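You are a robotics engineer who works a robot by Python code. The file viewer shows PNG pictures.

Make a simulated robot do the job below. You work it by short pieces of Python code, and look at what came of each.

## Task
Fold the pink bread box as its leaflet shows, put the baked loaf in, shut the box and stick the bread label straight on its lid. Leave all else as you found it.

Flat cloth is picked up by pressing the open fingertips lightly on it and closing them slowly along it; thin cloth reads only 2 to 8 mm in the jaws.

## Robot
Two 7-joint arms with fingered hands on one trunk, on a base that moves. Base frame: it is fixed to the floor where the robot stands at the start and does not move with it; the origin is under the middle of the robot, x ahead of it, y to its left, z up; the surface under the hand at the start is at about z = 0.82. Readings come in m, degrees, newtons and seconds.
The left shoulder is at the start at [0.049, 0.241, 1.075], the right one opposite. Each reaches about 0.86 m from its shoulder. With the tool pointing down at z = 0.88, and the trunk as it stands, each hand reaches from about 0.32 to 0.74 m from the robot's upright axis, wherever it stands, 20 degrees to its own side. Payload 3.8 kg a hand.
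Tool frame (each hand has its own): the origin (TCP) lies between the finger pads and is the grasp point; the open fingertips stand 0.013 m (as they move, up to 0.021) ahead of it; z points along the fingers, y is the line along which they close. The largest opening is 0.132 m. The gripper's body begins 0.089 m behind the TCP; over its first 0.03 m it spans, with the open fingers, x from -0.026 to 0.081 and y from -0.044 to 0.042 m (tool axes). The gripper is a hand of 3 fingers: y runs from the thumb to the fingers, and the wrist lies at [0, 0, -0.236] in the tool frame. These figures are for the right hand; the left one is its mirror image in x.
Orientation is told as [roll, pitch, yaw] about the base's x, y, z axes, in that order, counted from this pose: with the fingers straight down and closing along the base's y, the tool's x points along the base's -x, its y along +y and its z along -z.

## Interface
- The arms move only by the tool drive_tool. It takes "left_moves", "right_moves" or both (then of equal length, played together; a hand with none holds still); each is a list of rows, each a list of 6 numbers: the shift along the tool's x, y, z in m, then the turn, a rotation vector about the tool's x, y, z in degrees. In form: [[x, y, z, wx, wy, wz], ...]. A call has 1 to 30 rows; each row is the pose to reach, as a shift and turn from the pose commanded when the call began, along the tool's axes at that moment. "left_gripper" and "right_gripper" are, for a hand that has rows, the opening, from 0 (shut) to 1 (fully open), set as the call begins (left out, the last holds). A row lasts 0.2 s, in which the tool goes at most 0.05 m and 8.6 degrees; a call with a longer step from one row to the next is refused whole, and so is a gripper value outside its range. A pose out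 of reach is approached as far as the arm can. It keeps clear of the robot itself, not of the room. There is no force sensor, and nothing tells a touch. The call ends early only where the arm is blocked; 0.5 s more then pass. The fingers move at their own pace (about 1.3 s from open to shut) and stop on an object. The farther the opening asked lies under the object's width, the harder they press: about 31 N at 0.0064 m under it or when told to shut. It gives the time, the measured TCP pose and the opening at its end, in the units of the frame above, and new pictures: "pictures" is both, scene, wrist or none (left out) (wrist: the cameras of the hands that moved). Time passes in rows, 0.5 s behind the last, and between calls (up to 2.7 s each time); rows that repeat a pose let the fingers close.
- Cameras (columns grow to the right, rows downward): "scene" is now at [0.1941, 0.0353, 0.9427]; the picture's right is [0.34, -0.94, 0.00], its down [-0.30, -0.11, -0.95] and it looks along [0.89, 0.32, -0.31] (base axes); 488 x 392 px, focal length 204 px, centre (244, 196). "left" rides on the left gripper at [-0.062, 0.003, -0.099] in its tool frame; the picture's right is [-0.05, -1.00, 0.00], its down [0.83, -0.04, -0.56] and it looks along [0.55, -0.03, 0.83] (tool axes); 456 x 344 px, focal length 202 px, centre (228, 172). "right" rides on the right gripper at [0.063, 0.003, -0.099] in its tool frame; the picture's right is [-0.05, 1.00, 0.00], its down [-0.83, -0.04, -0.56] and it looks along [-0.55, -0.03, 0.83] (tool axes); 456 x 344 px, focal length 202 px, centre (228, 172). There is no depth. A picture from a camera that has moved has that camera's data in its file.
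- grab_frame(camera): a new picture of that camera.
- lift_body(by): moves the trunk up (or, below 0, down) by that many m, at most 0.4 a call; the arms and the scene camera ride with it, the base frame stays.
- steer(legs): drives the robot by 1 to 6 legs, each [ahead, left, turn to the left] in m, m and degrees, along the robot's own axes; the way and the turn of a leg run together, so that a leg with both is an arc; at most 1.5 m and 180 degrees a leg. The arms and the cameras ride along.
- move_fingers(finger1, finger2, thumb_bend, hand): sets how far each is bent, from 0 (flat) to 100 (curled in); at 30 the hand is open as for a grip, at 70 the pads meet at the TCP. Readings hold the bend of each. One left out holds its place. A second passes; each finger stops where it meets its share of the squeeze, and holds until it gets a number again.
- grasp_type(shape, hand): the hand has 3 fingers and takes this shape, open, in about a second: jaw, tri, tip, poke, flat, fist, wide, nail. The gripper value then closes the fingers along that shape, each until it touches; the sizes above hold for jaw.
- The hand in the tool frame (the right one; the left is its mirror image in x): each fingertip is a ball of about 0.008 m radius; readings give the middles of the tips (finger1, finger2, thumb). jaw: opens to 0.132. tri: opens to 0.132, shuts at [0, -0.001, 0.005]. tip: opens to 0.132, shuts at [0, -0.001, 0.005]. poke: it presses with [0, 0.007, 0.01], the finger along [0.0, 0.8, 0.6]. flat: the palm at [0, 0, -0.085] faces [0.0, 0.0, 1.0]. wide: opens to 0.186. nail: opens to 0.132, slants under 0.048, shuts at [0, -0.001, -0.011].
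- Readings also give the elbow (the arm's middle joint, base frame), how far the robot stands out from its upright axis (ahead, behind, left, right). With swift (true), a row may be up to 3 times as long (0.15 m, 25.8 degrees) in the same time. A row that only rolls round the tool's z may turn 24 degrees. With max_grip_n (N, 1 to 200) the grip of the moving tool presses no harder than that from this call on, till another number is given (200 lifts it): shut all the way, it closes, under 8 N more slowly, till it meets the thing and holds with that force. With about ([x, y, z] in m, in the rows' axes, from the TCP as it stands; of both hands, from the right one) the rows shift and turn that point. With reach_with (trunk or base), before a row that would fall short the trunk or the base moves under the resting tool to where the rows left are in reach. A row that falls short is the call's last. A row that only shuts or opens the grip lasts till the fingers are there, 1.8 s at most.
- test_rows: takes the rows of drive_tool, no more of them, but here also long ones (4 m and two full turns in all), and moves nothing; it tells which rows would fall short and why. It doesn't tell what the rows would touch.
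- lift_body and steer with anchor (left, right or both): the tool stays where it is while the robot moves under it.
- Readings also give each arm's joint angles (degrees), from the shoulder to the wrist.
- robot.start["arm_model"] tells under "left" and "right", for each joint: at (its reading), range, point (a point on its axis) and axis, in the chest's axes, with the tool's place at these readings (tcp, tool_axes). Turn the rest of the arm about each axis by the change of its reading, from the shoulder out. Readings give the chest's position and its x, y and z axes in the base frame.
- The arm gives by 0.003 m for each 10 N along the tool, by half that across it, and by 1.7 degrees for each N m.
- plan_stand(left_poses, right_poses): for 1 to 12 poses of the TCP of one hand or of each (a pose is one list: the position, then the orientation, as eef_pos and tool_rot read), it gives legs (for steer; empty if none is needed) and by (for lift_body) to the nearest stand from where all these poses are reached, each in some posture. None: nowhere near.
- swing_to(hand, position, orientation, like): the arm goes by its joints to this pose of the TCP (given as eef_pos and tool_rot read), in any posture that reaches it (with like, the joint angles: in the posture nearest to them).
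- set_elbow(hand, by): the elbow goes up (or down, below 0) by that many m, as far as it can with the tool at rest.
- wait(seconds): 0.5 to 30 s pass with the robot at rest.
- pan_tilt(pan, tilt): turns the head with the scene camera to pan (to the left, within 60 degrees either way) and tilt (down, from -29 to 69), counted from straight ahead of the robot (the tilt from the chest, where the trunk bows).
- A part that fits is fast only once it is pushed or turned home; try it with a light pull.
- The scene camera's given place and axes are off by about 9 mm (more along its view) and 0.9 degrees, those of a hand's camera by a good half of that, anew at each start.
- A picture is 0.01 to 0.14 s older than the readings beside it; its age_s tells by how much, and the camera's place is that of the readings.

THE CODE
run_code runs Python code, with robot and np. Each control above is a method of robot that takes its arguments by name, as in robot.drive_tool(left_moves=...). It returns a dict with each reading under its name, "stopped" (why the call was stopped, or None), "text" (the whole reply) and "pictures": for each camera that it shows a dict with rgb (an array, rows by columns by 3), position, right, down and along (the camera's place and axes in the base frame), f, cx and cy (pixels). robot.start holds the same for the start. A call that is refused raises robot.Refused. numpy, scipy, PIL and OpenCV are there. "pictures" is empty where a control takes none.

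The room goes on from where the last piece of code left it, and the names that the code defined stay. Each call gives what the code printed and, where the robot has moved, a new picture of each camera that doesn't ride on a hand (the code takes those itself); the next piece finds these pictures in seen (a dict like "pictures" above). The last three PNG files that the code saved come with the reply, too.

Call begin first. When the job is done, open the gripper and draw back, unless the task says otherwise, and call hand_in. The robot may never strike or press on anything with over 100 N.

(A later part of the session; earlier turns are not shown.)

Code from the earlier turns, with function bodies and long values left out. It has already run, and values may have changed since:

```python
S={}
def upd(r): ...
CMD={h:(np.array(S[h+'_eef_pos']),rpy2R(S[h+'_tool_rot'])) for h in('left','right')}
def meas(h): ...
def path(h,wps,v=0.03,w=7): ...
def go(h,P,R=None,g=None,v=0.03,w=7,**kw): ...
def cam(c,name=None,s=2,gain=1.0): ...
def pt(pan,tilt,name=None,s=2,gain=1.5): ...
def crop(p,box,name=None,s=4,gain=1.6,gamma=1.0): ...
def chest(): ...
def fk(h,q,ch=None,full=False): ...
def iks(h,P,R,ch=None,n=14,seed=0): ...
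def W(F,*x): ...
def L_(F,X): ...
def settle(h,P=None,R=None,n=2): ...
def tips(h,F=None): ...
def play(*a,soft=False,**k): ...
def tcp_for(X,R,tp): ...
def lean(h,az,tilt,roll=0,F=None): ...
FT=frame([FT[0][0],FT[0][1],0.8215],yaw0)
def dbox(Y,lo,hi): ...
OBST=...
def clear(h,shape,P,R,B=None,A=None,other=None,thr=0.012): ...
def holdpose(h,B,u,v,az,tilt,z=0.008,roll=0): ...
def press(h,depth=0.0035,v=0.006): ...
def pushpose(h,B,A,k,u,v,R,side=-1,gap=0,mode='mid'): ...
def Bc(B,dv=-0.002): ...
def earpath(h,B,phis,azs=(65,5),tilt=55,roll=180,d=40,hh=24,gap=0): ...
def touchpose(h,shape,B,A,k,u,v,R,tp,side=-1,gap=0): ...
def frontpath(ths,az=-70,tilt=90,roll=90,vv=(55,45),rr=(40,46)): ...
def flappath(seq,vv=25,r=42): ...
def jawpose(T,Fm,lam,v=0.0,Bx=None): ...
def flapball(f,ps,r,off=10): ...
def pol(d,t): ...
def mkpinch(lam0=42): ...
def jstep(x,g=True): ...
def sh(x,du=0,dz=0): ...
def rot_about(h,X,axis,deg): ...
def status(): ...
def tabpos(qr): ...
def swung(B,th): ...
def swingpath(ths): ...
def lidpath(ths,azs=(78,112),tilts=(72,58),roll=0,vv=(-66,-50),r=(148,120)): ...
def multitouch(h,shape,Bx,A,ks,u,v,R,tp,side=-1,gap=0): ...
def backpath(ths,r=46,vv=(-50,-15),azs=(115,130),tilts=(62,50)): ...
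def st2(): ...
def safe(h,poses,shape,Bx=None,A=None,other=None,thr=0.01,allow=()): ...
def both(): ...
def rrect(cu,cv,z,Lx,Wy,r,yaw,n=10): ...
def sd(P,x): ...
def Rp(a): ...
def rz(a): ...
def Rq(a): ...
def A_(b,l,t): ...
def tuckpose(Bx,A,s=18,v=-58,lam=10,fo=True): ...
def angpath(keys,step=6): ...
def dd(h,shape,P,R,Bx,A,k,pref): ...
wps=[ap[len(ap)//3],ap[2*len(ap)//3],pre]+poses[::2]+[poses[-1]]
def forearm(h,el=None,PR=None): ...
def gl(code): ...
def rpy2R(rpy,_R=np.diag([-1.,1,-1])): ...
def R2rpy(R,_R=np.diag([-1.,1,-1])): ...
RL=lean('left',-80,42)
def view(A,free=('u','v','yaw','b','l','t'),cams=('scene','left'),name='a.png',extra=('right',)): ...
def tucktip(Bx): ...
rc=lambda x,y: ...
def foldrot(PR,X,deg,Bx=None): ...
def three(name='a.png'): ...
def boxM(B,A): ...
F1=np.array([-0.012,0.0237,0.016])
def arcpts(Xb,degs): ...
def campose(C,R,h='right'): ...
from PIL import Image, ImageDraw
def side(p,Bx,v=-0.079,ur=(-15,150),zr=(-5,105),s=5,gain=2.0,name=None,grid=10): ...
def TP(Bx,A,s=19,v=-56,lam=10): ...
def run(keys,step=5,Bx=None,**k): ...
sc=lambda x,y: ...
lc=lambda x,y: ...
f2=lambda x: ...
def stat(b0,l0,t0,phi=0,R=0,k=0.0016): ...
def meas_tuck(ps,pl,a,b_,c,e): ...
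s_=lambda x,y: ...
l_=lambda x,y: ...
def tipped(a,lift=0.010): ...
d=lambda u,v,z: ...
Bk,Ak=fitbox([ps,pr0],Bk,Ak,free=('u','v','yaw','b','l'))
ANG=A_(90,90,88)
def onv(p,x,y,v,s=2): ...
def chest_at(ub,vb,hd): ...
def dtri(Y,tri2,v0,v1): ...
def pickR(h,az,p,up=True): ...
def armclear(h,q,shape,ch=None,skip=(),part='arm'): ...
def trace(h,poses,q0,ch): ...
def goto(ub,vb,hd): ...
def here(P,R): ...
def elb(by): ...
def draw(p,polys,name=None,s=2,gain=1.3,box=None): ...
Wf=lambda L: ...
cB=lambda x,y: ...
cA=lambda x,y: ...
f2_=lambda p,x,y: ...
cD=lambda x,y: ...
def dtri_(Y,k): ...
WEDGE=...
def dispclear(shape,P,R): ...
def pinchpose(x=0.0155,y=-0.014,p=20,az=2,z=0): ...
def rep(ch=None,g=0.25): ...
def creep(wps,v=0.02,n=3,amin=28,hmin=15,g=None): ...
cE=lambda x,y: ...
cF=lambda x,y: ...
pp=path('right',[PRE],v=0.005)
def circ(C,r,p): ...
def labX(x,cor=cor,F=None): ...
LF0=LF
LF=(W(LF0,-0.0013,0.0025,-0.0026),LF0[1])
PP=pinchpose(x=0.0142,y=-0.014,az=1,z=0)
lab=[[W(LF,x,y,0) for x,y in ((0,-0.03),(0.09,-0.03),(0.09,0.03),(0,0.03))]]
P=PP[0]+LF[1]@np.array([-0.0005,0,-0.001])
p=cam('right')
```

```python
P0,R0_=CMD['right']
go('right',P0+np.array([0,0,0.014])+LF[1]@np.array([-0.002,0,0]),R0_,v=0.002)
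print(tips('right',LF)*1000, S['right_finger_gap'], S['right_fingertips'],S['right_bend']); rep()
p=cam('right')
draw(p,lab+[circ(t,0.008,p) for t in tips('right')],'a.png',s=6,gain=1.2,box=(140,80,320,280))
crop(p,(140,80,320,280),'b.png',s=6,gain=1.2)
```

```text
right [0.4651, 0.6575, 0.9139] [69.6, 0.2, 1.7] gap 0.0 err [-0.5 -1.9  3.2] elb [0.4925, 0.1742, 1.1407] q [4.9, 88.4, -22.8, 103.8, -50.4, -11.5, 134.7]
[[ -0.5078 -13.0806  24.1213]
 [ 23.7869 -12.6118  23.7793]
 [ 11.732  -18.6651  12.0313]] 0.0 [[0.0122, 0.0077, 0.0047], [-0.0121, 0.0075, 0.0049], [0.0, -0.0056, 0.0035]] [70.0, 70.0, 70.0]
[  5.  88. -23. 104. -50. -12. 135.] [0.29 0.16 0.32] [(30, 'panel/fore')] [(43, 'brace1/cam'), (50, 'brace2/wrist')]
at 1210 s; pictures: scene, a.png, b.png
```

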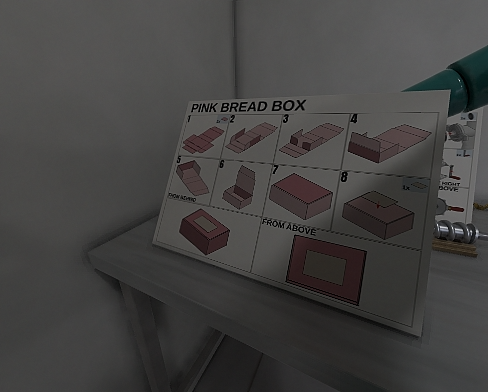

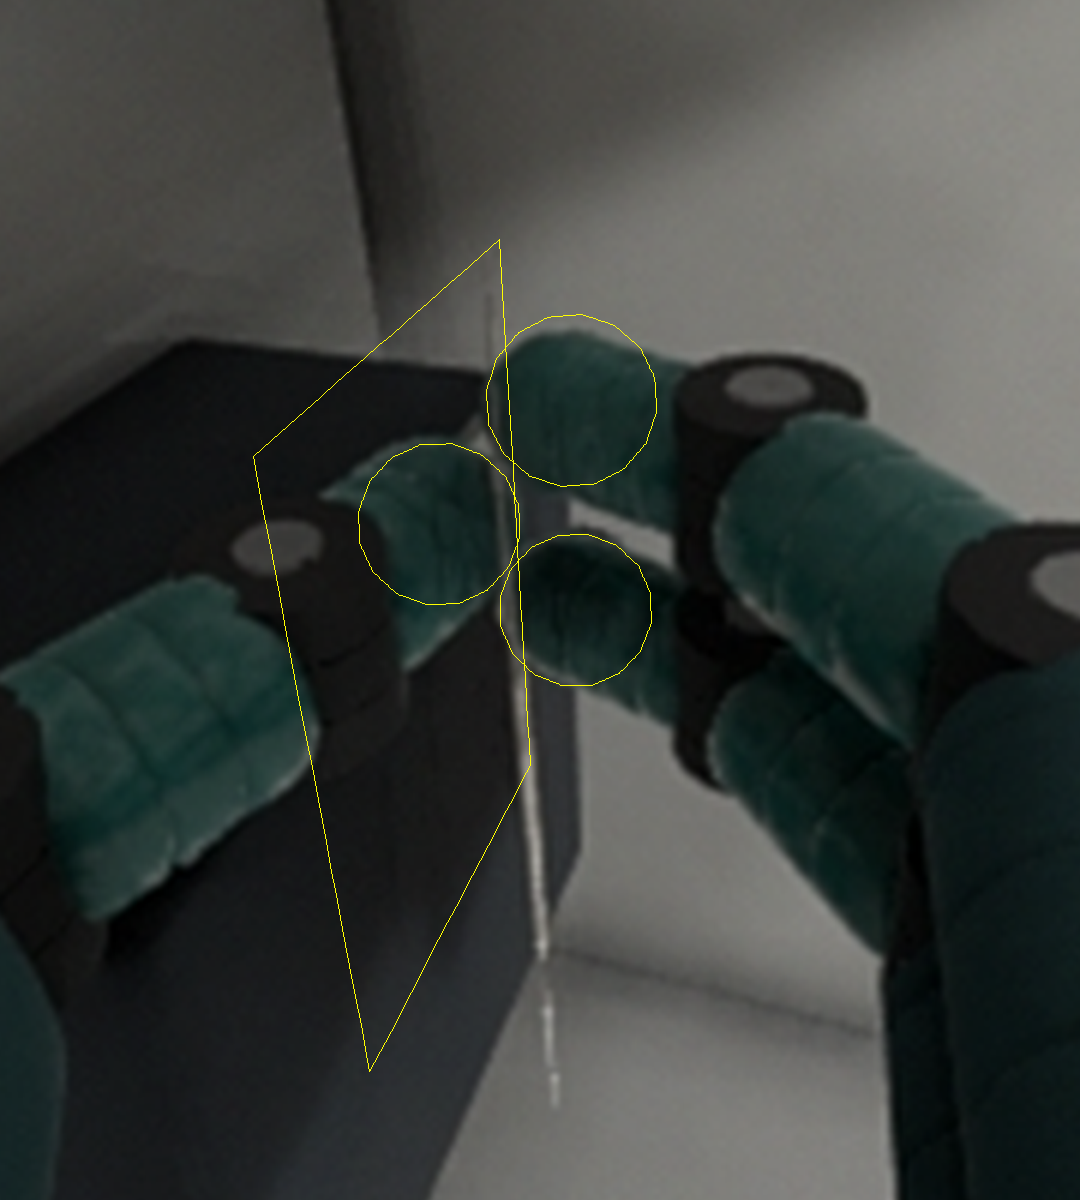

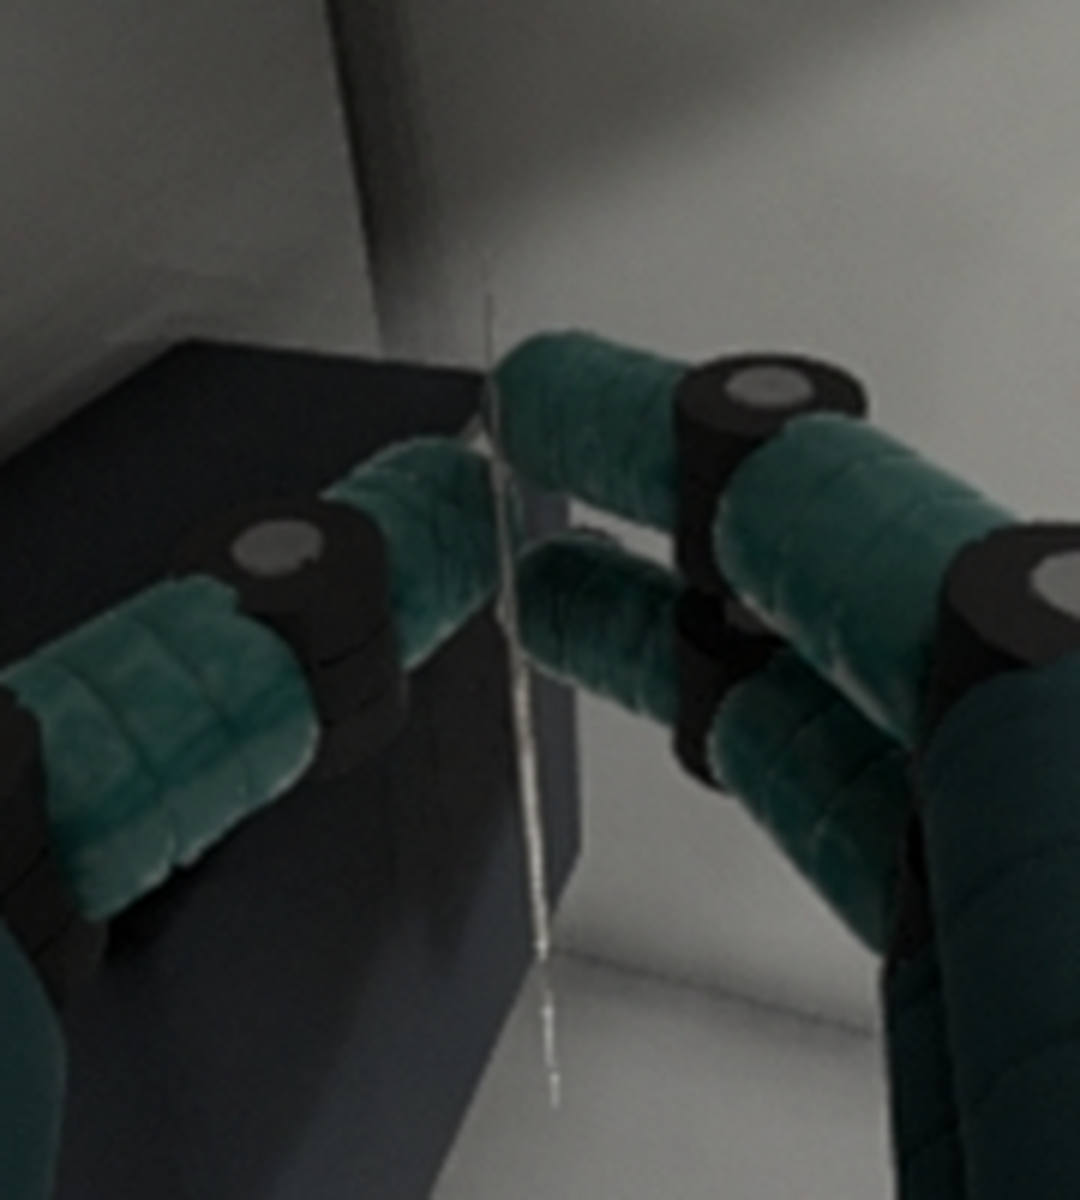

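```python
print(OBST); print(WEDGE)
print(L_(FT,meas('right')[0]))
```

```text
{'table': ((-0.003, -0.9, -0.04), (0.62, 0.8, -0.0015)), 'auger': ((0.29, 0.1, 0), (0.36, 0.29, 0.05)), 'disc': ((0.17, -0.335, 0), (0.26, -0.25, 0.02)), 'nut': ((0.058, -0.28, 0), (0.082, -0.235, 0.02)), 'block': ((0.04, -0.42, 0), (0.11, -0.32, 0.045)), 'mill': ((0.17, -0.68, 0), (0.33, -0.55, 0.22)), 'crank': ((0.04, -0.65, 0), (0.11, -0.58, 0.1)), 'bracket': ((0.33, 0.4, 0), (0.39, 0.523, 0.035)), 'wall': ((-1, 0.8, -1), (1, 1, 2)), 'foot': ((0.07, 0.283, 0), (0.262, 0.712, 0.004))}
{'panel': (array([[0.07 , 0.   ],
       [0.218, 0.263],
       [0.222, 0.261],
       [0.074, 0.   ]]), 0.283, 0.712), 'brace1': (array([[0.07 , 0.   ],
       [0.19 , 0.207],
       [0.256, 0.   ]]), 0.612, 0.622), 'brace2': (array([[0.07 , 0.   ],
       [0.19 , 0.207],
       [0.256, 0.   ]]), 0.372, 0.384), 'cornw': (array([[0.386, 0.   ],
       [0.535, 0.263],
       [0.58 , 0.   ]]), 0.128, 0.555)}
[0.3084 0.6463 0.0924]
at 1210 s; pictures: none, as the robot has not moved
```

```python
# label points in the tool frame (plane y=0): tool x = -LF x ; tool z = LF y
LABT=np.array([(0.0146-x,0,0.0045+0.015+y) for x in np.linspace(0,0.09,7) for y in np.linspace(-0.03,0.03,5)])
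def labclear(P,R):
    Y=((P+LABT@R.T)-FT[0])@FT[1]; out=[]
    for nm,dv in [(k,dbox(Y,*v)) for k,v in OBST.items()]+[(k,dtri(Y,*v)) for k,v in WEDGE.items()]:
        out.append((round(dv.min()*1000),nm))
    Z=((P+LABT@R.T)-LF[0])@LF[1]; out.append((round(dbox(Z,(0.031,-0.058,-0.08),(0.15,0.06,-0.001)).min()*1000),'disp'))
    return sorted(out)[:2]
Pc,Rc=CMD['right']; print(L_(LF,Pc+LABT[[0,4,30,34]]@Rc.T)*1000)
wps=[(d(0.315,0.645,0.125),Rc),(d(0.335,0.615,0.16),Rc),(d(0.348,0.605,0.22),Rc),(d(0.345,0.61,0.33),Rc),(d(0.345,0.61,0.39),Rc)]
pp=path('right',wps,v=0.02,w=5)
for (P,R),(q,e,el) in zip(pp,trace('right',pp,np.array(S['right_joint angles'],float),None)):
    print(L_(FT,P).round(3),q.round(0),round(e*1000,1),armclear('right',q,0.05)[0],armclear('right',q,0.05,part='hand')[0],labclear(P,R))
```

```text
Traceback (most recent call last):
  File "code191", line 10, in <module>
    Pc,Rc=CMD['right']; print(L_(LF,Pc+LABT[[0,4,30,34]]@Rc.T)*1000)
                              ~~^^^^^^^^^^^^^^^^^^^^^^^^^^^^^^
  File "code18", line 5, in L_
    def L_(F,X): return F[1].T@(np.array(X)-F[0])
                        ~~~~~~^^~~~~~~~~~~~~~~~~~
ValueError: matmul: Input operand 1 has a mismatch in its core dimension 0, with gufunc signature (n?,k),(k,m?)->(n?,m?) (size 4 is different from 3)
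at 1210 s; pictures: none, as the robot has not moved
```

```python
Pc,Rc=CMD['right']; print(((Pc+LABT[[0,4,30,34]]@Rc.T)-LF[0])@LF[1]*1000)
wps=[(d(0.315,0.645,0.125),Rc),(d(0.335,0.615,0.16),Rc),(d(0.348,0.605,0.22),Rc),(d(0.345,0.61,0.33),Rc),(d(0.345,0.61,0.39),Rc)]
pp=path('right',wps,v=0.02,w=5)
for (P,R),(q,e,el) in zip(pp,trace('right',pp,np.array(S['right_joint angles'],float),None)):
    print(L_(FT,P).round(3),q.round(0),round(e*1000,1),armclear('right',q,0.05)[0],armclear('right',q,0.05,part='hand')[0],labclear(P,R))
```

```text
[[ -2.1548 -28.1771  18.9001]
 [ -3.1388  28.1959  -1.6211]
 [ 87.8315 -26.6063  18.9001]
 [ 86.8475  29.7666  -1.6211]]
[0.304 0.649 0.07 ] [  2.  78. -14. 102. -20.  -7.  95.] 0.0 (37, 'brace2/fore') (37, 'table/thp') [(0, 'disp'), (55, 'table')]
[0.299 0.65  0.051] [  2.  73. -14. 100. -12.  -6.  82.] 0.0 (27, 'brace2/fore') (18, 'table/thp') [(0, 'disp'), (35, 'table')]
[0.294 0.65  0.032] [  3.  69. -14.  99.  -8.  -6.  74.] 0.0 (16, 'brace2/fore') (-1, 'table/thp') [(0, 'disp'), (16, 'table')]
[0.29  0.651 0.013] [  3.  65. -14.  97.  -6.  -5.  69.] 0.0 (4, 'brace2/fore') (-10, 'table/thp') [(0, 'disp'), (0, 'table')]
[ 0.285  0.652 -0.007] [  4.  62. -14.  95.  -5.  -4.  65.] 0.0 (-7, 'brace2/fore') (-12, 'table/palm') [(0, 'disp'), (0, 'table')]
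[ 0.28   0.652 -0.026] [  4.  59. -15.  92.  -5.  -3.  62.] 0.0 (-18, 'brace2/fore') (-28, 'table/palm') [(0, 'table'), (16, 'disp')]
[ 0.275  0.653 -0.045] [  5.  55. -15.  90.  -5.  -1.  59.] 0.0 (-30, 'brace2/fore') (-31, 'table/palm') [(1, 'table'), (35, 'disp')]
[ 0.27   0.654 -0.064] [  5.  52. -15.  87.  -5.   0.  56.] 0.0 (-41, 'brace2/fore') (-35, 'foot/wrist') [(21, 'table'), (54, 'disp')]
[ 0.265  0.654 -0.083] [  6.  49. -15.  83.  -7.   2.  54.] 0.0 (-49, 'brace2/fore') (-48, 'table/wrist') [(40, 'table'), (74, 'disp')]
[ 0.26   0.655 -0.102] [  7.  46. -15.  80.  -8.   4.  53.] 0.0 (-49, 'brace2/fore') (-48, 'table/wrist') [(59, 'table'), (93, 'disp')]
[ 0.256  0.656 -0.122] [  8.  43. -14.  76.  -9.   6.  51.] 0.0 (-51, 'table/fore') (-47, 'table/wrist') [(78, 'table'), (97, 'wall')]
[ 0.251  0.656 -0.141] [  9.  40. -14.  72. -10.   9.  49.] 0.0 (-54, 'foot/fore') (-28, 'table/wrist') [(96, 'wall'), (97, 'table')]
[ 0.246  0.657 -0.16 ] [ 10.  37. -13.  67. -11.  12.  47.] 0.0 (-56, 'foot/fore') (-9, 'table/wrist') [(96, 'wall'), (116, 'table')]
[ 0.241  0.658 -0.179] [ 12.  34. -12.  62. -12.  15.  45.] 0.0 (-56, 'table/fore') (10, 'table/wrist') [(95, 'wall'), (135, 'table')]
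[ 0.236  0.658 -0.198] [ 13.  31. -11.  57. -13.  18.  43.] 0.0 (-58, 'table/fore') (30, 'table/wrist') [(94, 'wall'), (155, 'table')]
[ 0.231  0.659 -0.217] [ 16.  28. -10.  50. -12.  22.  40.] 0.0 (-58, 'table/fore') (49, 'table/wrist') [(94, 'wall'), (174, 'table')]
[ 0.226  0.66  -0.237] [ 19.  26. -10.  41. -11.  27.  36.] 0.0 (-59, 'table/fore') (68, 'table/wrist') [(93, 'wall'), (193, 'table')]
[ 0.221  0.66  -0.256] [ 24.  23.  -9.  29. -10.  34.  32.] 0.0 (-59, 'table/fore') (87, 'table/wrist') [(92, 'wall'), (212, 'table')]
[ 0.217  0.661 -0.275] [ 35.  20.  -6.   4. -10.  47.  28.] 7.1 (-59, 'panel/fore') (100, 'table/wrist') [(92, 'wall'), (231, 'table')]
[ 0.212  0.662 -0.294] [ 34.  19.  -2.   4. -13.  47.  26.] 21.3 (-58, 'foot/fore') (107, 'table/wrist') [(91, 'wall'), (250, 'table')]
[ 0.207  0.662 -0.313] [ 34.  17.   6.   4. -19.  47.  24.] 36.4 (-59, 'foot/fore') (113, 'table/wrist') [(90, 'wall'), (270, 'table')]
[ 0.202  0.663 -0.332] [ 34.  15.  18.   4. -29.  47.  23.] 53.5 (-59, 'table/fore') (118, 'table/wrist') [(90, 'wall'), (289, 'table')]
[ 0.197  0.664 -0.352] [ 34.  13.  34.   4. -42.  47.  21.] 74.5 (-59, 'table/fore') (120, 'table/wrist') [(89, 'wall'), (308, 'table')]
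[ 0.192  0.664 -0.371] [ 35.  11.  48.   4. -55.  47.  20.] 98.7 (-59, 'table/fore') (110, 'wall/f1tip') [(88, 'wall'), (327, 'table')]
[ 0.187  0.665 -0.39 ] [ 36.  10.  59.   4. -64.  47.  20.] 122.3 (-59, 'table/fore') (101, 'wall/f1tip') [(88, 'wall'), (346, 'table')]
[ 0.182  0.666 -0.409] [ 37.  10.  66.   4. -71.  48.  19.] 144.0 (-59, 'table/fore') (95, 'wall/f1tip') [(87, 'wall'), (365, 'table')]
[ 0.178  0.666 -0.428] [ 38.   9.  70.   4. -74.  48.  18.] 164.5 (-59, 'table/fore') (91, 'wall/f1tip') [(86, 'wall'), (385, 'table')]
[ 0.173  0.667 -0.447] [ 38.   8.  72.   4. -76.  48.  17.] 184.6 (-59, 'table/fore') (88, 'wall/f1tip') [(86, 'wall'), (404, 'table')]
[ 0.168  0.668 -0.467] [ 38.   8.  74.   4. -77.  48.  16.] 204.6 (-59, 'table/fore') (84, 'wall/f1tip') [(85, 'wall'), (423, 'table')]
[ 0.163  0.668 -0.486] [ 38.   7.  76.   4. -77.  48.  16.] 224.4 (-59, 'table/fore') (82, 'wall/f1tip') [(84, 'wall'), (442, 'table')]
[ 0.158  0.669 -0.505] [ 39.   7.  77.   4. -77.  48.  15.] 244.3 (-59, 'table/fore') (79, 'wall/f1tip') [(84, 'wall'), (461, 'table')]
[ 0.153  0.67  -0.524] [ 39.   6.  77.   4. -77.  48.  14.] 264.1 (-59, 'table/fore') (77, 'wall/f1tip') [(83, 'wall'), (480, 'table')]
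[ 0.148  0.67  -0.543] [ 39.   6.  78.   4. -76.  48.  13.] 283.8 (-59, 'table/fore') (75, 'wall/f1tip') [(82, 'wall'), (500, 'table')]
[ 0.144  0.671 -0.562] [ 39.   5.  79.   4. -76.  48.  12.] 303.6 (-59, 'table/fore') (73, 'wall/f1tip') [(82, 'wall'), (519, 'table')]
[ 0.139  0.672 -0.582] [ 39.   5.  80.   4. -76.  48.  12.] 323.3 (-59, 'table/fore') (71, 'wall/f1tip') [(81, 'wall'), (538, 'table')]
[ 0.134  0.672 -0.601] [ 40.   4.  80.   4. -75.  48.  11.] 342.9 (-59, 'table/fore') (70, 'wall/f1tip') [(80, 'wall'), (557, 'table')]
[ 0.129  0.673 -0.62 ] [ 40.   4.  81.   4. -75.  48.  10.] 362.5 (-59, 'table/fore') (69, 'wall/f1tip') [(80, 'wall'), (576, 'table')]
[ 0.124  0.674 -0.639] [ 40.   3.  82.   4. -75.  48.  10.] 382.1 (-59, 'table/fore') (67, 'wall/f1tip') [(79, 'wall'), (595, 'table')]
[ 0.119  0.674 -0.658] [ 40.   3.  82.   4. -74.  49.   9.] 401.6 (-59, 'table/fore') (66, 'wall/f1tip') [(78, 'wall'), (615, 'table')]
[ 0.114  0.675 -0.677] [ 40.   3.  83.   4. -74.  49.   9.] 421.0 (-59, 'table/fore') (66, 'wall/f1tip') [(78, 'wall'), (634, 'table')]
[ 0.109  0.676 -0.696] [ 40.   2.  83.   4. -74.  49.   8.] 440.5 (-59, 'table/fore') (65, 'wall/f1tip') [(77, 'wall'), (653, 'table')]
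[ 0.116  0.666 -0.685] [ 39.   3.  83.   4. -74.  49.   9.] 425.2 (-59, 'table/fore') (72, 'wall/f1tip') [(87, 'wall'), (641, 'table')]
[ 0.122  0.655 -0.673] [ 39.   3.  82.   4. -75.  50.   9.] 409.7 (-59, 'table/fore') (81, 'wall/f1tip') [(97, 'wall'), (630, 'table')]
[ 0.129  0.645 -0.662] [ 38.   4.  82.   4. -75.  50.  10.] 394.1 (-59, 'table/fore') (89, 'wall/f1tip') [(107, 'wall'), (618, 'table')]
[ 0.132  0.643 -0.647] [ 37.   4.  81.   4. -75.  50.  10.] 377.4 (-59, 'table/fore') (92, 'wall/f1tip') [(110, 'wall'), (603, 'table')]
[ 0.135  0.64  -0.632] [ 37.   4.  81.   4. -76.  50.  11.] 361.0 (-59, 'table/fore') (95, 'wall/f1tip') [(112, 'wall'), (588, 'table')]
[ 0.138  0.638 -0.616] [ 37.   5.  80.   4. -76.  50.  11.] 344.7 (-59, 'table/fore') (98, 'wall/f1tip') [(115, 'wall'), (573, 'table')]
[ 0.142  0.635 -0.602] [ 37.   5.  80.   4. -76.  50.  12.] 328.3 (-59, 'table/fore') (101, 'wall/f1tip') [(118, 'wall'), (558, 'table')]
[ 0.141  0.636 -0.583] [ 36.   5.  79.   4. -77.  50.  12.] 308.9 (-59, 'table/fore') (102, 'wall/f1tip') [(117, 'wall'), (540, 'table')]
[ 0.141  0.637 -0.565] [ 36.   5.  79.   4. -77.  50.  12.] 289.6 (-59, 'table/fore') (103, 'wall/f1tip') [(116, 'wall'), (521, 'table')]
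[ 0.14   0.638 -0.546] [ 36.   5.  78.   4. -77.  50.  13.] 270.2 (-59, 'table/fore') (104, 'wall/f1tip') [(115, 'wall'), (503, 'table')]
[ 0.14   0.638 -0.528] [ 36.   6.  78.   4. -77.  50.  13.] 250.7 (-59, 'table/fore') (105, 'wall/f1tip') [(114, 'wall'), (485, 'table')]
[ 0.139  0.639 -0.51 ] [ 36.   6.  77.   4. -77.  50.  13.] 231.2 (-59, 'table/fore') (106, 'wall/f1tip') [(113, 'wall'), (466, 'table')]
[ 0.139  0.64  -0.492] [ 36.   6.  77.   4. -78.  50.  14.] 211.5 (-59, 'table/fore') (108, 'wall/f1tip') [(113, 'wall'), (448, 'table')]
[ 0.139  0.64  -0.472] [ 36.   6.  76.   4. -78.  50.  14.] 189.6 (-59, 'table/fore') (111, 'wall/f1tip') [(113, 'wall'), (428, 'table')]
[ 0.139  0.64  -0.452] [ 35.   7.  75.   4. -78.  49.  15.] 167.7 (-59, 'table/fore') (114, 'wall/f1tip') [(113, 'wall'), (408, 'table')]
[ 0.139  0.64  -0.432] [ 35.   7.  74.   4. -78.  49.  15.] 145.6 (-59, 'table/fore') (117, 'wall/f1tip') [(113, 'wall'), (388, 'table')]
at 1210 s; pictures: none, as the robot has not moved
```

```python
wps=[(W(FT,0.315,0.645,0.125),Rc),(W(FT,0.335,0.615,0.16),Rc),(W(FT,0.348,0.605,0.22),Rc),(W(FT,0.345,0.61,0.33),Rc),(W(FT,0.345,0.61,0.39),Rc)]
pp=path('right',wps,v=0.02,w=5)
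for (P,R),(q,e,el) in zip(pp,trace('right',pp,np.array(S['right_joint angles'],float),None)):
    print(L_(FT,P).round(3),q.round(0),round(e*1000,1),armclear('right',q,0.05)[0],armclear('right',q,0.05,part='hand')[0],labclear(P,R))
```

```text
[0.312 0.647 0.107] [ -1.  84. -10. 104. -15.  -6.  96.] 0.0 (32, 'panel/fore') (47, 'brace1/cam') [(17, 'disp'), (74, 'brace1')]
[0.315 0.645 0.125] [ -4.  85.  -6. 105.  -2.  -6.  84.] 0.0 (31, 'panel/fore') (47, 'panel/cam') [(35, 'disp'), (82, 'brace1')]
[0.322 0.635 0.137] [ -9.  86.  -0. 106.   6.  -5.  77.] 0.0 (34, 'panel/fore') (47, 'panel/cam') [(47, 'disp'), (89, 'cornw')]
[0.328 0.625 0.148] [-15.  87.   6. 106.  12.  -3.  72.] 0.0 (39, 'panel/fore') (47, 'panel/cam') [(59, 'disp'), (82, 'cornw')]
[0.335 0.615 0.16 ] [-21.  89.  12. 106.  17.  -1.  69.] 0.0 (44, 'panel/fore') (47, 'panel/cam') [(70, 'disp'), (75, 'cornw')]
[0.338 0.612 0.175] [-26.  91.  17. 106.  22.  -1.  67.] 0.0 (49, 'panel/fore') (42, 'panel/cam') [(78, 'cornw'), (85, 'disp')]
[0.341 0.61  0.19 ] [-32.  92.  23. 106.  25.   0.  65.] 0.0 (56, 'panel/fore') (38, 'panel/cam') [(80, 'cornw'), (100, 'disp')]
[0.345 0.607 0.205] [-39.  94.  30. 106.  25.   1.  68.] 0.0 (64, 'panel/fore') (34, 'panel/cam') [(83, 'cornw'), (115, 'disp')]
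[0.348 0.605 0.22 ] [-47.  95.  38. 106.  16.   3.  79.] 0.0 (73, 'panel/fore') (35, 'panel/cam') [(86, 'cornw'), (117, 'panel')]
[0.347 0.606 0.238] [-55.  96.  47. 106.  -0.   3.  97.] 0.0 (80, 'panel/fore') (37, 'panel/cam') [(95, 'cornw'), (112, 'panel')]
[0.347 0.607 0.257] [-62.  96.  56. 106. -22.   4. 121.] 0.0 (89, 'panel/fore') (44, 'panel/cam') [(104, 'cornw'), (110, 'panel')]
[0.346 0.607 0.275] [-62.  96.  60. 106. -46.   6. 145.] 0.3 (101, 'panel/fore') (56, 'panel/cam') [(111, 'panel'), (113, 'cornw')]
[0.346 0.608 0.293] [-55.  94.  58. 106. -66.  12. 165.] 0.0 (110, 'panel/fore') (69, 'panel/cam') [(113, 'panel'), (123, 'cornw')]
[0.346 0.609 0.312] [-49.  92.  57. 106. -72.  17. 170.] 0.3 (117, 'panel/fore') (85, 'panel/cam') [(117, 'panel'), (132, 'cornw')]
[0.345 0.61  0.33 ] [-53.  93.  63. 105. -70.  18. 170.] 0.3 (129, 'panel/fore') (101, 'panel/cam') [(123, 'panel'), (141, 'cornw')]
[0.345 0.61  0.35 ] [-57.  94.  69. 104. -69.  21. 170.] 0.4 (141, 'panel/fore') (119, 'panel/cam') [(133, 'panel'), (143, 'wall')]
[0.345 0.61  0.37 ] [-60.  94.  75. 103. -67.  23. 170.] 0.5 (152, 'panel/upper') (137, 'panel/thp') [(143, 'wall'), (145, 'panel')]
[0.345 0.61  0.39 ] [-63.  95.  80. 102. -66.  25. 170.] 0.5 (155, 'panel/upper') (149, 'panel/thp') [(143, 'wall'), (158, 'panel')]
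at 1210 s; pictures: none, as the robot has not moved
```

```python
creep([(W(FT,0.316,0.644,0.118),Rc),(W(FT,0.335,0.615,0.15),Rc)],v=0.012,n=2,amin=26)
p=cam('right','a.png',s=2,gain=1.2)
```

```text
[  2.  91. -19. 104. -50. -10. 136.] [0.29 0.16 0.33] [(33, 'panel/fore')] [(50, 'brace1/cam'), (53, 'panel/cam')]
[ -5.  93. -11. 106. -51.  -9. 139.] [0.29 0.15 0.35] [(35, 'panel/fore')] [(49, 'panel/cam'), (62, 'brace1/cam')]
[-15.  91.   2. 105. -53.  -5. 141.] [0.28 0.13 0.35] [(41, 'panel/fore')] [(51, 'panel/cam'), (77, 'bracket/thp')]
[-20.  90.   7. 106. -54.  -3. 141.] [0.28 0.12 0.35] [(44, 'panel/fore')] [(51, 'panel/cam'), (79, 'bracket/thp')]
at 1213 s; pictures: scene, a.png
```

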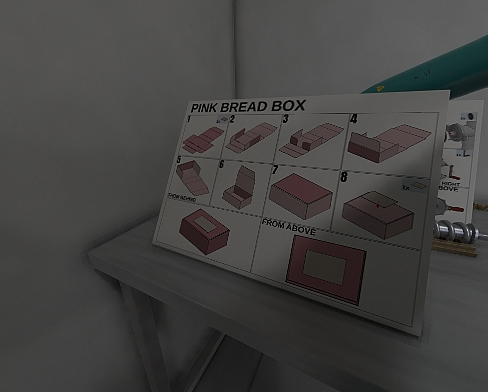

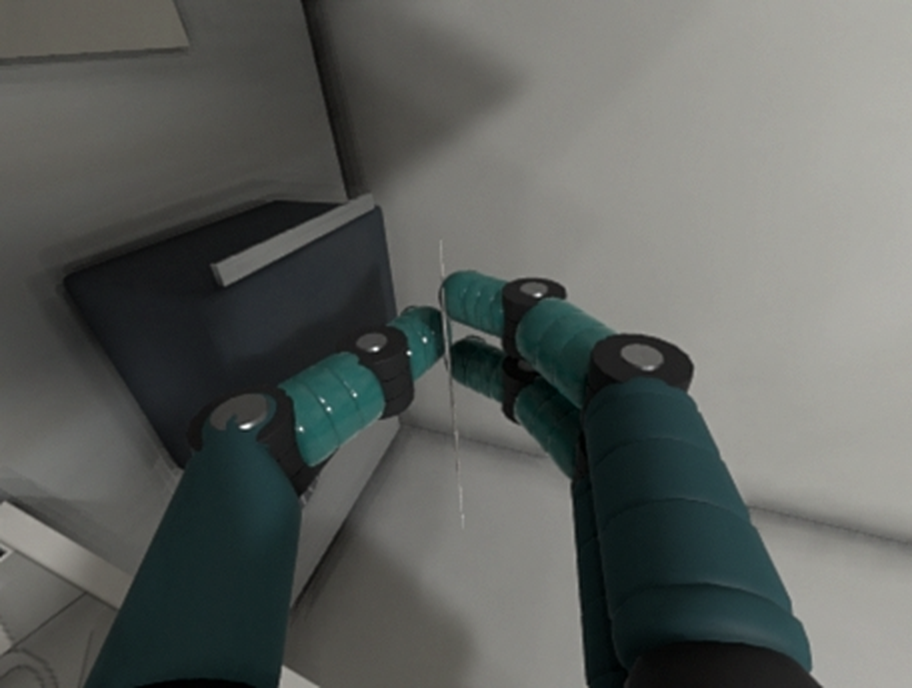

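```python
creep([(W(FT,0.35,0.595,0.21),Rc),(W(FT,0.35,0.60,0.26),Rc)],v=0.018,n=2,amin=28)
p=cam('right','a.png',s=2,gain=1.2)
```

```text
[-30.  91.  21. 106. -52.   1. 141.] [0.28 0.11 0.37] [(55, 'panel/fore')] [(43, 'panel/cam'), (102, 'brace2/wrist')]
[-41.  91.  35. 106. -50.   4. 142.] [0.27 0.1  0.38] [(69, 'panel/fore')] [(37, 'panel/cam'), (114, 'cornw/thp')]
[-49.  92.  46. 106. -58.   7. 153.] [0.27 0.1  0.4 ] [(85, 'panel/fore')] [(42, 'panel/cam'), (130, 'cornw/thp')]
[-53.  94.  52. 106. -59.   8. 155.] [0.27 0.1  0.41] [(95, 'panel/fore')] [(49, 'panel/cam'), (139, 'cornw/thp')]
at 1216 s; pictures: scene, a.png
```

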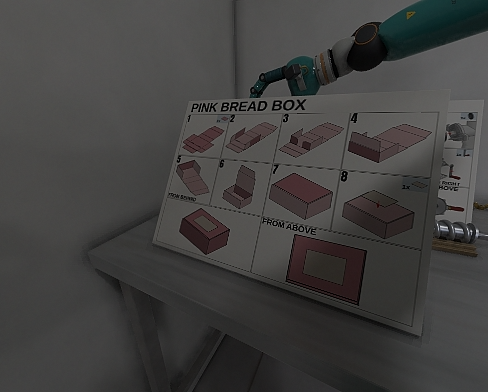

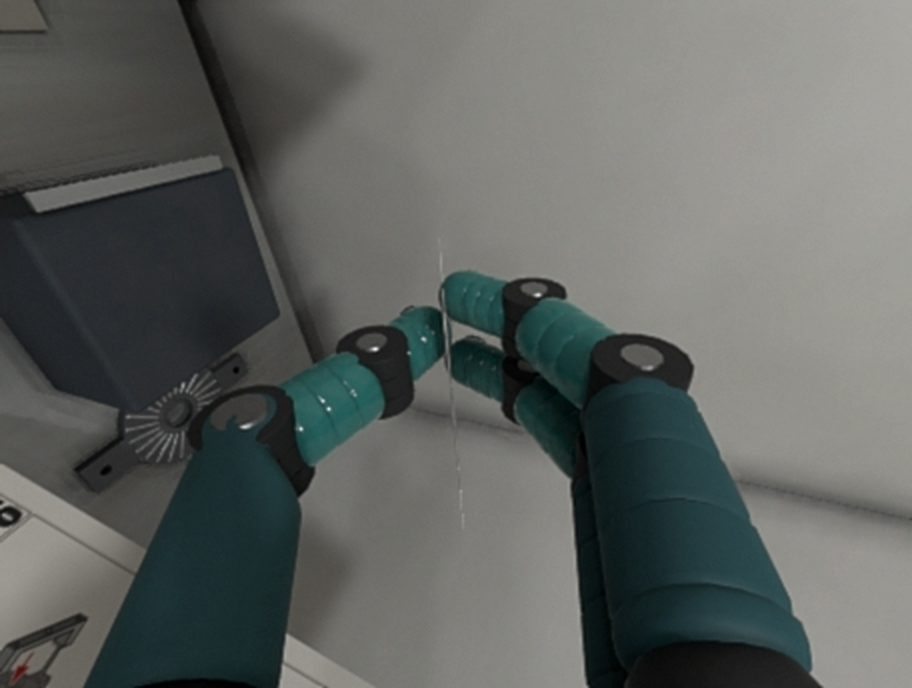

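```python
creep([(W(FT,0.348,0.60,0.32),Rc),(W(FT,0.345,0.60,0.385),Rc)],v=0.02,n=2,amin=28)
p=cam('right','a.png',s=2,gain=1.2)
print(S['robot x, y, heading'],S['stands out'],L_(FT,meas('left')[0]),S['left_joint angles'])
```

```text
[-58.  93.  61. 106. -61.  12. 160.] [0.27 0.09 0.42] [(114, 'panel/fore')] [(72, 'panel/cam'), (153, 'cornw/thp')]
[-56.  93.  63. 105. -67.  17. 167.] [0.27 0.09 0.42] [(129, 'panel/fore')] [(97, 'panel/cam'), (168, 'cornw/thp')]
[-54.  92.  69. 105. -70.  24. 171.] [0.27 0.09 0.42] [(146, 'panel/fore')] [(127, 'panel/cam'), (179, 'wall/f1tip')]
[-57.  93.  76. 103. -70.  28. 173.] [0.27 0.09 0.43] [(154, 'panel/upper')] [(144, 'panel/thp'), (178, 'wall/f1tip')]
[-0.0741, 0.1958, 83.2] [0.509, 0.28, 0.586, 0.63] [-0.3155  0.6327  0.1685] [41.4, 65.8, -19.4, 128.4, 96.0, -70.7, -21.4]
at 1220 s; pictures: scene, a.png
```

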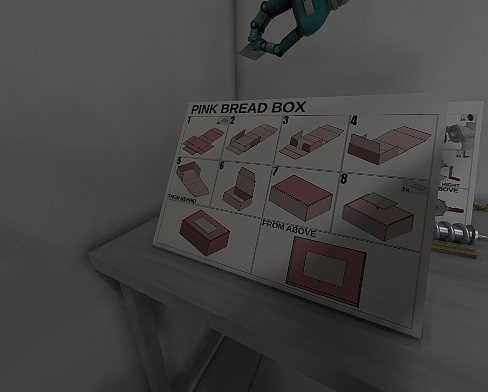

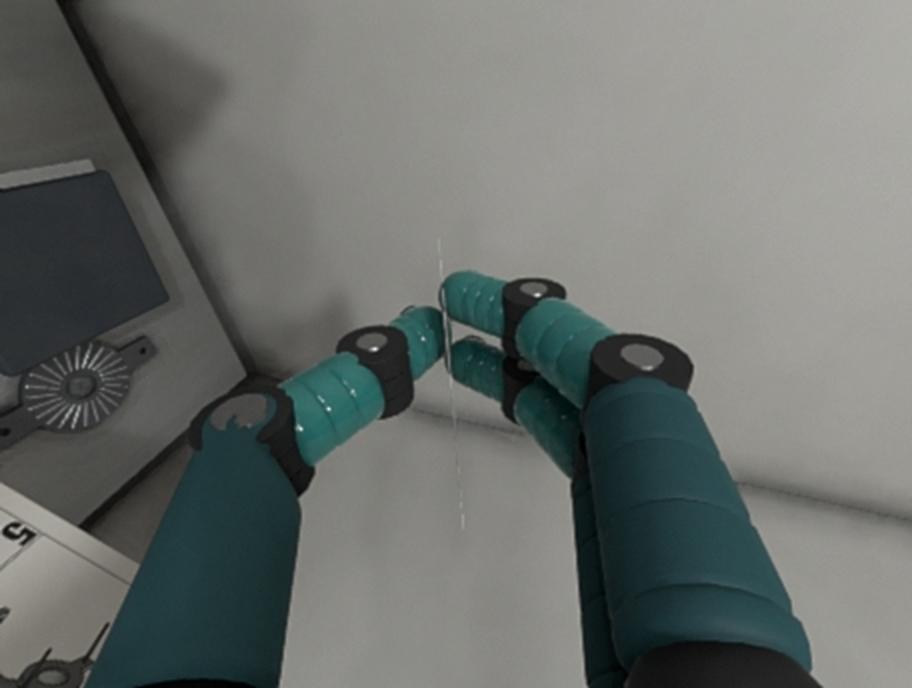

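```python
print(RL,F1,L_(FT,Bk[0]),S['chest position'],S['trunk travel left (down, up)'])
print([(j['range']) for j in robot.start['arm_model']['right']['joints']] if 'joints' in robot.start['arm_model']['right'] else robot.start['arm_model']['right'])
```

```text
[[ 0.9633  0.1995  0.1796]
 [ 0.2685 -0.7159 -0.6446]
 [ 0.      0.6691 -0.7431]] [-0.012   0.0237  0.016 ] [ 0.0411 -0.0028  0.    ] [-0.0722, 0.1888, 1.1717] [-0.467, 0.014]
{'at': [120.02, 33.29, -54.35, 107.37, 102.91, -108.34, 13.63], 'range': [[-66.0, 170.0], [-23.0, 147.0], [-147.0, 147.0], [2.0, 144.0], [-164.0, 164.0], [-115.0, 115.0], [-172.0, 172.0]], 'point': [[0.02, -0.1739, 0.0], [0.0377, -0.2339, 0.0292], [0.1181, -0.2458, 0.0816], [0.303, -0.2461, 0.2143], [0.2932, -0.1535, 0.25], [0.2244, 0.0333, 0.2867], [0.2492, 0.0333, 0.2376]], 'axis': [[0.0, -0.9553, 0.2955], [0.5003, -0.2559, -0.8272], [0.8319, -0.123, 0.5411], [-0.5465, -0.3509, 0.7604], [-0.3403, 0.9227, 0.1812], [0.8679, 0.234, 0.4381], [0.4505, 0.0005, -0.8928]], 'slides': [False, False, False, False, False, False, False], 'tcp': [0.3309, 0.0334, 0.0757], 'tool_axes': [[-0.8928, 0.0017, -0.4505], [0.0013, 1.0, 0.0012], [0.4505, 0.0005, -0.8928]]}
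at 1220 s; pictures: none, as the robot has not moved
```

```python
yawB=np.degrees(np.arctan2(*(FT[1].T@Bk[1])[[1,0],0])); print(yawB)
EDGE_T=np.array([-0.0304,0,0.0495])
def placepose(p=35,u=0.0875,v=0,z=0.060,Bx=None):
    Bx=Bk if Bx is None else Bx
    yb=np.degrees(np.arctan2(*(FT[1].T@Bx[1])[[1,0],0]))
    R=pickR('right',yb,p,True); return W(Bx,u,v,z)-R@EDGE_T,R
PL=placepose()
print(L_(Bk,PL[0]),((PL[0]+LABT[[0,4,30,34]]@PL[1].T)-Bk[0])@Bk[1]*1000)
pinX=W(Bk,0.0875,0.0,0.060)+PL[1]@np.array([0,0.008,-0.007])
print(L_(Bk,pinX))
for az,t in ((-80,42),(-90,42),(-90,30),(-100,35)):
    Rl=lean('left',az,t); Pl=tcp_for(pinX,Rl,F1)
    Ps=np.array([Pl+Rl@np.array([x,0.0237,0.016]) for x in (-0.012,0.012)])
    print(az,t,((Ps-Bk[0])@Bk[1]*1000).round(1).tolist(),clear('left','flat',Pl,Rl,Bk,ANG,other=(0.0,*PL),thr=0.04))
print(clear('right',0.0,*PL,Bk,ANG,thr=0.03))
```

```text
-1.142997016172924
[0.047  0.0304 0.0884] [[ 38.3509  45.      94.4146]
 [ 87.5     45.      60.    ]
 [ 38.3509 -45.      94.4146]
 [ 87.5    -45.      60.    ]]
[ 0.0864 -0.      0.0706]
-80 42 [[86.4, -0.0, 70.6], [109.9, 4.6, 70.6]] ['sL/thp 31', 'b/f2tip 4', 'l/f1tip 2', 'other.f2m/f1m 13']
-90 42 [[86.4, -0.0, 70.6], [110.3, 0.5, 70.6]] ['sL/thp 31', 'b/f2tip 4', 'l/f1tip 2', 'other.f2d/f1m 17']
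-90 30 [[86.4, -0.0, 70.6], [110.3, 0.5, 70.6]] ['b/f2tip 4', 'l/f1tip 2', 'other.f1p/cam 12']
-100 35 [[86.4, -0.0, 70.6], [110.1, -3.7, 70.6]] ['b/f2tip 4', 'l/f1tip 2', 'other.f2d/f1m 19']
['eL/thp 16', 'f/thp 11', 'r/thp 9', 'i/thp 12', 'l/thm 11', 't/thm 12']
at 1220 s; pictures: none, as the robot has not moved
```

```python
for roll in (-18,18):
    Rl=lean('left',-92,42,roll=roll); Pl=tcp_for(pinX,Rl,F1)
    Ps=np.array([Pl+Rl@np.array([x,0.0237,0.016]) for x in (-0.012,0.012)])
    print(roll,((Ps-Bk[0])@Bk[1]*1000).round(1).tolist(),clear('left','flat',Pl,Rl,Bk,ANG,other=(0.0,*PL),thr=0.04))
c,C=chest(); print(c,C)
for ub,vb,hd in ((-0.42,0.0,0),(-0.48,0.05,0),(-0.45,0.12,0),(-0.45,0.15,-10),(-0.42,0.2,-20),(-0.45,-0.05,10),(-0.5,0.12,0)):
    ch=chest_at(ub,vb,hd); print('base',ub,vb,hd)
    for q,m,el in iks('right',*PL,ch)[:3]: print('  R',q.round(0),round(m),L_(FT,el).round(2))
    Rl=lean('left',-90,42); Pl=tcp_for(pinX,Rl,F1)
    for q,m,el in iks('left',Pl,Rl,ch)[:3]: print('  L',q.round(0),round(m),L_(FT,el).round(2),armclear('left',q,'flat',ch)[0])
```

```text
-18 [[86.4, -0.0, 70.6], [109.3, 5.2, 65.6]] ['sL/thp 29', 'b/f2tip 0', 'l/f2tip -3', 'other.f1p/cam 15']
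18 [[86.4, -0.0, 70.6], [109.1, -5.9, 75.5]] ['sL/thp 36', 'b/f2tip 9', 'l/f1tip 2', 'other.f2d/f1m 14']
[-0.0722  0.1888  1.1717] [[ 0.1179 -0.9928  0.0231]
 [ 0.9742  0.1202  0.1908]
 [-0.1922  0.      0.9814]]
base -0.42 0.0 0
  R [ 114.   20. -113.  108. -141.   79.  -47.] 23 [-0.07 -0.19  0.42]
  R [ 40.  -1. -40. 107. -25. -92.  47.] 22 [-0.23 -0.19  0.07]
  R [  36.   -6.  -37.  107.  150.   89. -139.] 14 [-0.26 -0.17  0.06]
  L [ 78.  43. -68.  71. -64.  56. 120.] 52 [-0.09  0.36  0.29] (66, 'panel/fore')
  L [  96.   45. -101.   71.  -31.   43.  104.] 46 [-0.08  0.34  0.37] (69, 'panel/fore')
  L [ 67.  35. -43.  71.  94. -71. -56.] 44 [-0.11  0.34  0.22] (66, 'panel/fore')
base -0.48 0.05 0
  R [ 43.   5. -33. 103. -17. -86.  44.] 28 [-0.27 -0.18  0.08]
  R [ 106.   31. -109.  104. -148.   73.  -58.] 16 [-0.12 -0.21  0.4 ]
  R [  40.   -1.  -27.  103.  158.   83. -144.] 6 [-0.29 -0.15  0.07]
  L [ 93.  27. -93.  40. -33.  57. 101.] 38 [-0.12  0.3   0.32] (72, 'panel/fore')
  L [ 85.  25. -65.  40. -63.  65. 109.] 38 [-0.13  0.31  0.29] (72, 'panel/fore')
  L [ 78.  20. -39.  39.  91. -74. -69.] 37 [-0.14  0.29  0.25] (72, 'panel/fore')
base -0.45 0.12 0
  R [ 32.   7. -25. 116. -16. -86.  33.] 28 [-0.29 -0.13  0.05]
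  R [ 100.   44. -107.  118. -157.   78.  -60.] 7 [-0.11 -0.22  0.39]
  R [  31.    3.  -22.  116.  162.   84. -151.] 2 [-0.3  -0.11  0.05]
  L [ 97.  23. -99.  48. -30.  47. 108.] 46 [-0.09  0.35  0.34] (69, 'panel/fore')
  L [ 86.  22. -69.  48. -65.  57. 119.] 45 [-0.1   0.36  0.29] (67, 'panel/fore')
  L [ 78.  16. -44.  47.  89. -68. -58.] 39 [-0.11  0.34  0.24] (67, 'panel/fore')
base -0.45 0.15 -10
  R [ 61.  33. -59. 111.   8. -82.  71.] 33 [-0.23 -0.24  0.19]
  R [ 39.   9. -31. 110.  -8. -82.  35.] 32 [-0.3  -0.14  0.07]
  R [  99.   39. -103.  112. -158.   70.  -68.] 6 [-0.16 -0.22  0.37]
  L [ 71.  27. -43.  62.  86. -66. -47.] 49 [-0.08  0.39  0.23] (57, 'panel/fore')
  L [ 83.  36. -72.  63. -67.  49. 130.] 42 [-0.06  0.4   0.29] (59, 'panel/fore')
  L [ 100.   36. -106.   63.  -26.   36.  111.] 41 [-0.05  0.38  0.37] (66, 'panel/fore')
base -0.42 0.2 -20
  R [ 40.  11. -34. 111.  -1. -78.  32.] 33 [-0.32 -0.12  0.08]
  R [ 71.  37. -71. 112.  14. -73.  78.] 32 [-0.24 -0.23  0.24]
  R [  93.   39.  -96.  112. -162.   66.  -78.] 2 [-0.2  -0.22  0.34]
  L [ 78.  47. -70.  80. 100. -43. -31.] 64 [0.01 0.45 0.29] (43, 'panel/fore')
  L [ 64.  37. -43.  80.  81. -61. -31.] 54 [-0.02  0.44  0.21] (38, 'panel/fore')
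  L [ 54.  17. -12.  79.  56. -83. -40.] 32 [-0.07  0.37  0.14] (49, 'panel/fore')
base -0.45 -0.05 10
  R [ 112.   23. -113.  103. -138.   80.  -47.] 26 [-0.06 -0.2   0.41]
  R [ 42.  -2. -34. 102. -30. -93.  49.] 21 [-0.23 -0.2   0.08]
  R [  39.   -7.  -30.  101.  146.   90. -137.] 16 [-0.25 -0.18  0.07]
  L [ 93.  26. -91.  38. -34.  65.  94.] 36 [-0.14  0.25  0.32] (72, 'panel/fore')
  L [ 85.  24. -66.  38. -61.  71. 100.] 36 [-0.15  0.26  0.29] (72, 'panel/fore')
  L [ 79.  19. -42.  38.  95. -79. -77.] 36 [-0.15  0.24  0.26] (72, 'panel/fore')
base -0.5 0.12 0
  R [ 39.   9. -23. 106. -12. -81.  35.] 32 [-0.3  -0.14  0.07]
  R [  98.   44. -103.  108. -155.   71.  -67.] 9 [-0.16 -0.22  0.37]
  R [  36.   -2.  -14.  106.  162.   78. -157.] 2 [-0.33 -0.08  0.06]
at 1220 s; pictures: none, as the robot has not moved
```

```python
goto(-0.38,0.05,78)
print(S['stands out']); p=cam('right','a.png',s=2,gain=1.2); rep()
```

```text
[-0.1614, -0.0048, 83.3] None []
FT base [-0.379  0.048  0.   ] 77.72999999999999
[0.509, 0.28, 0.586, 0.63]
[-57.  93.  76. 103. -70.  28. 173.] [ 0.16 -0.1   0.43] [(181, 'panel/fore')] [(84, 'panel/thp'), (145, 'brace2/thp')]
at 1222 s; pictures: scene, a.png
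```

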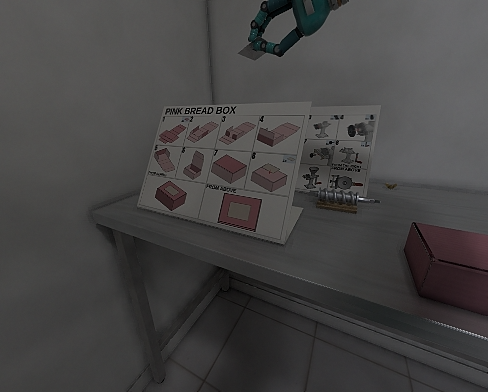

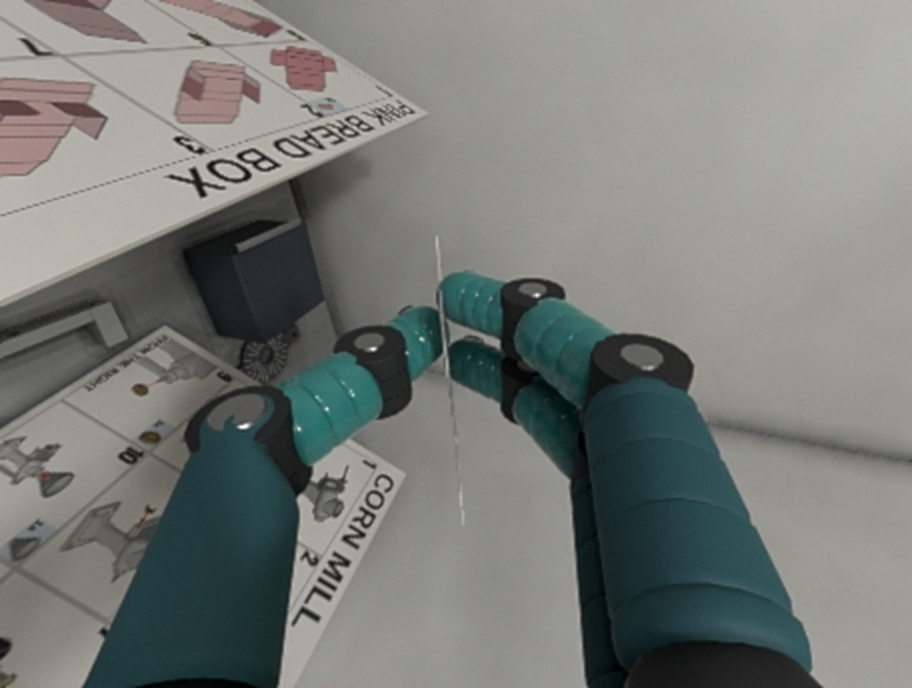

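```python
qr=np.array(S['right_joint angles'],float); ql=np.array(S['left_joint angles'],float)
for hd in (78,65,50,35,20,10,0,-5):
    ch=chest_at(-0.42,0.05,hd); Pl_,Rl_=fk('left',ql,ch)
    print(hd,armclear('right',qr,0.0,ch,part='all')[0],armclear('left',ql,0.3,ch,part='all')[0],clear('left',0.3,Pl_,Rl_,Bk,ANG,thr=0.08),L_(FT,Pl_).round(2),L_(FT,fk('left',ql,ch,True)[2][3]).round(2))
```

```text
78 (97, 'panel/thp') (300, 'wall/wrist') [] [-0.47  0.45  0.17] [-0.88  0.33  0.25]
65 (113, 'panel/thm') (264, 'wall/wrist') [] [-0.38  0.45  0.17] [-0.81  0.43  0.25]
50 (227, 'panel/f1tip') (212, 'wall/fore') [] [-0.28  0.42  0.17] [-0.69  0.52  0.25]
35 (288, 'mill/fore') (169, 'wall/upper') [] [-0.18  0.37  0.17] [-0.57  0.57  0.25]
20 (268, 'mill/palm') (150, 'wall/upper') [] [-0.11  0.3   0.17] [-0.43  0.59  0.25]
10 (211, 'mill/thp') (157, 'table/thtip') [] [-0.07  0.24  0.17] [-0.33  0.58  0.25]
0 (196, 'mill/thtip') (145, 'table/thtip') [] [-0.04  0.18  0.17] [-0.24  0.56  0.25]
-5 (213, 'mill/thtip') (143, 'table/thtip') [] [-0.03  0.15  0.17] [-0.2   0.54  0.25]
at 1222 s; pictures: none, as the robot has not moved
```

```python
pa=cam('right')
goto(-0.43,0.05,0)
print(S['stands out']); p=cam('right'); rep()
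sheet_=Image.new('RGB',(1200,1000))
sheet_.paste(crop(pa,(170,100,290,280),s=5,gain=1.2),(0,0)); sheet_.paste(crop(p,(170,100,290,280),s=5,gain=1.2),(600,0)); sheet_.save('a.png')
ps=pt(-20,15,'s.png')
```

```text
[-0.2164, -0.0094, 5.4] None []
FT base [-0.435  0.049  0.   ] -0.16999999999999993
[0.509, 0.28, 0.586, 0.63]
[-57.  93.  75. 103. -70.  28. 173.] [-0.46 -0.51  0.43] [(373, 'mill/fore')] [(192, 'mill/thtip'), (267, 'crank/thp')]
at 1228 s; pictures: scene, a.png, s.png
```

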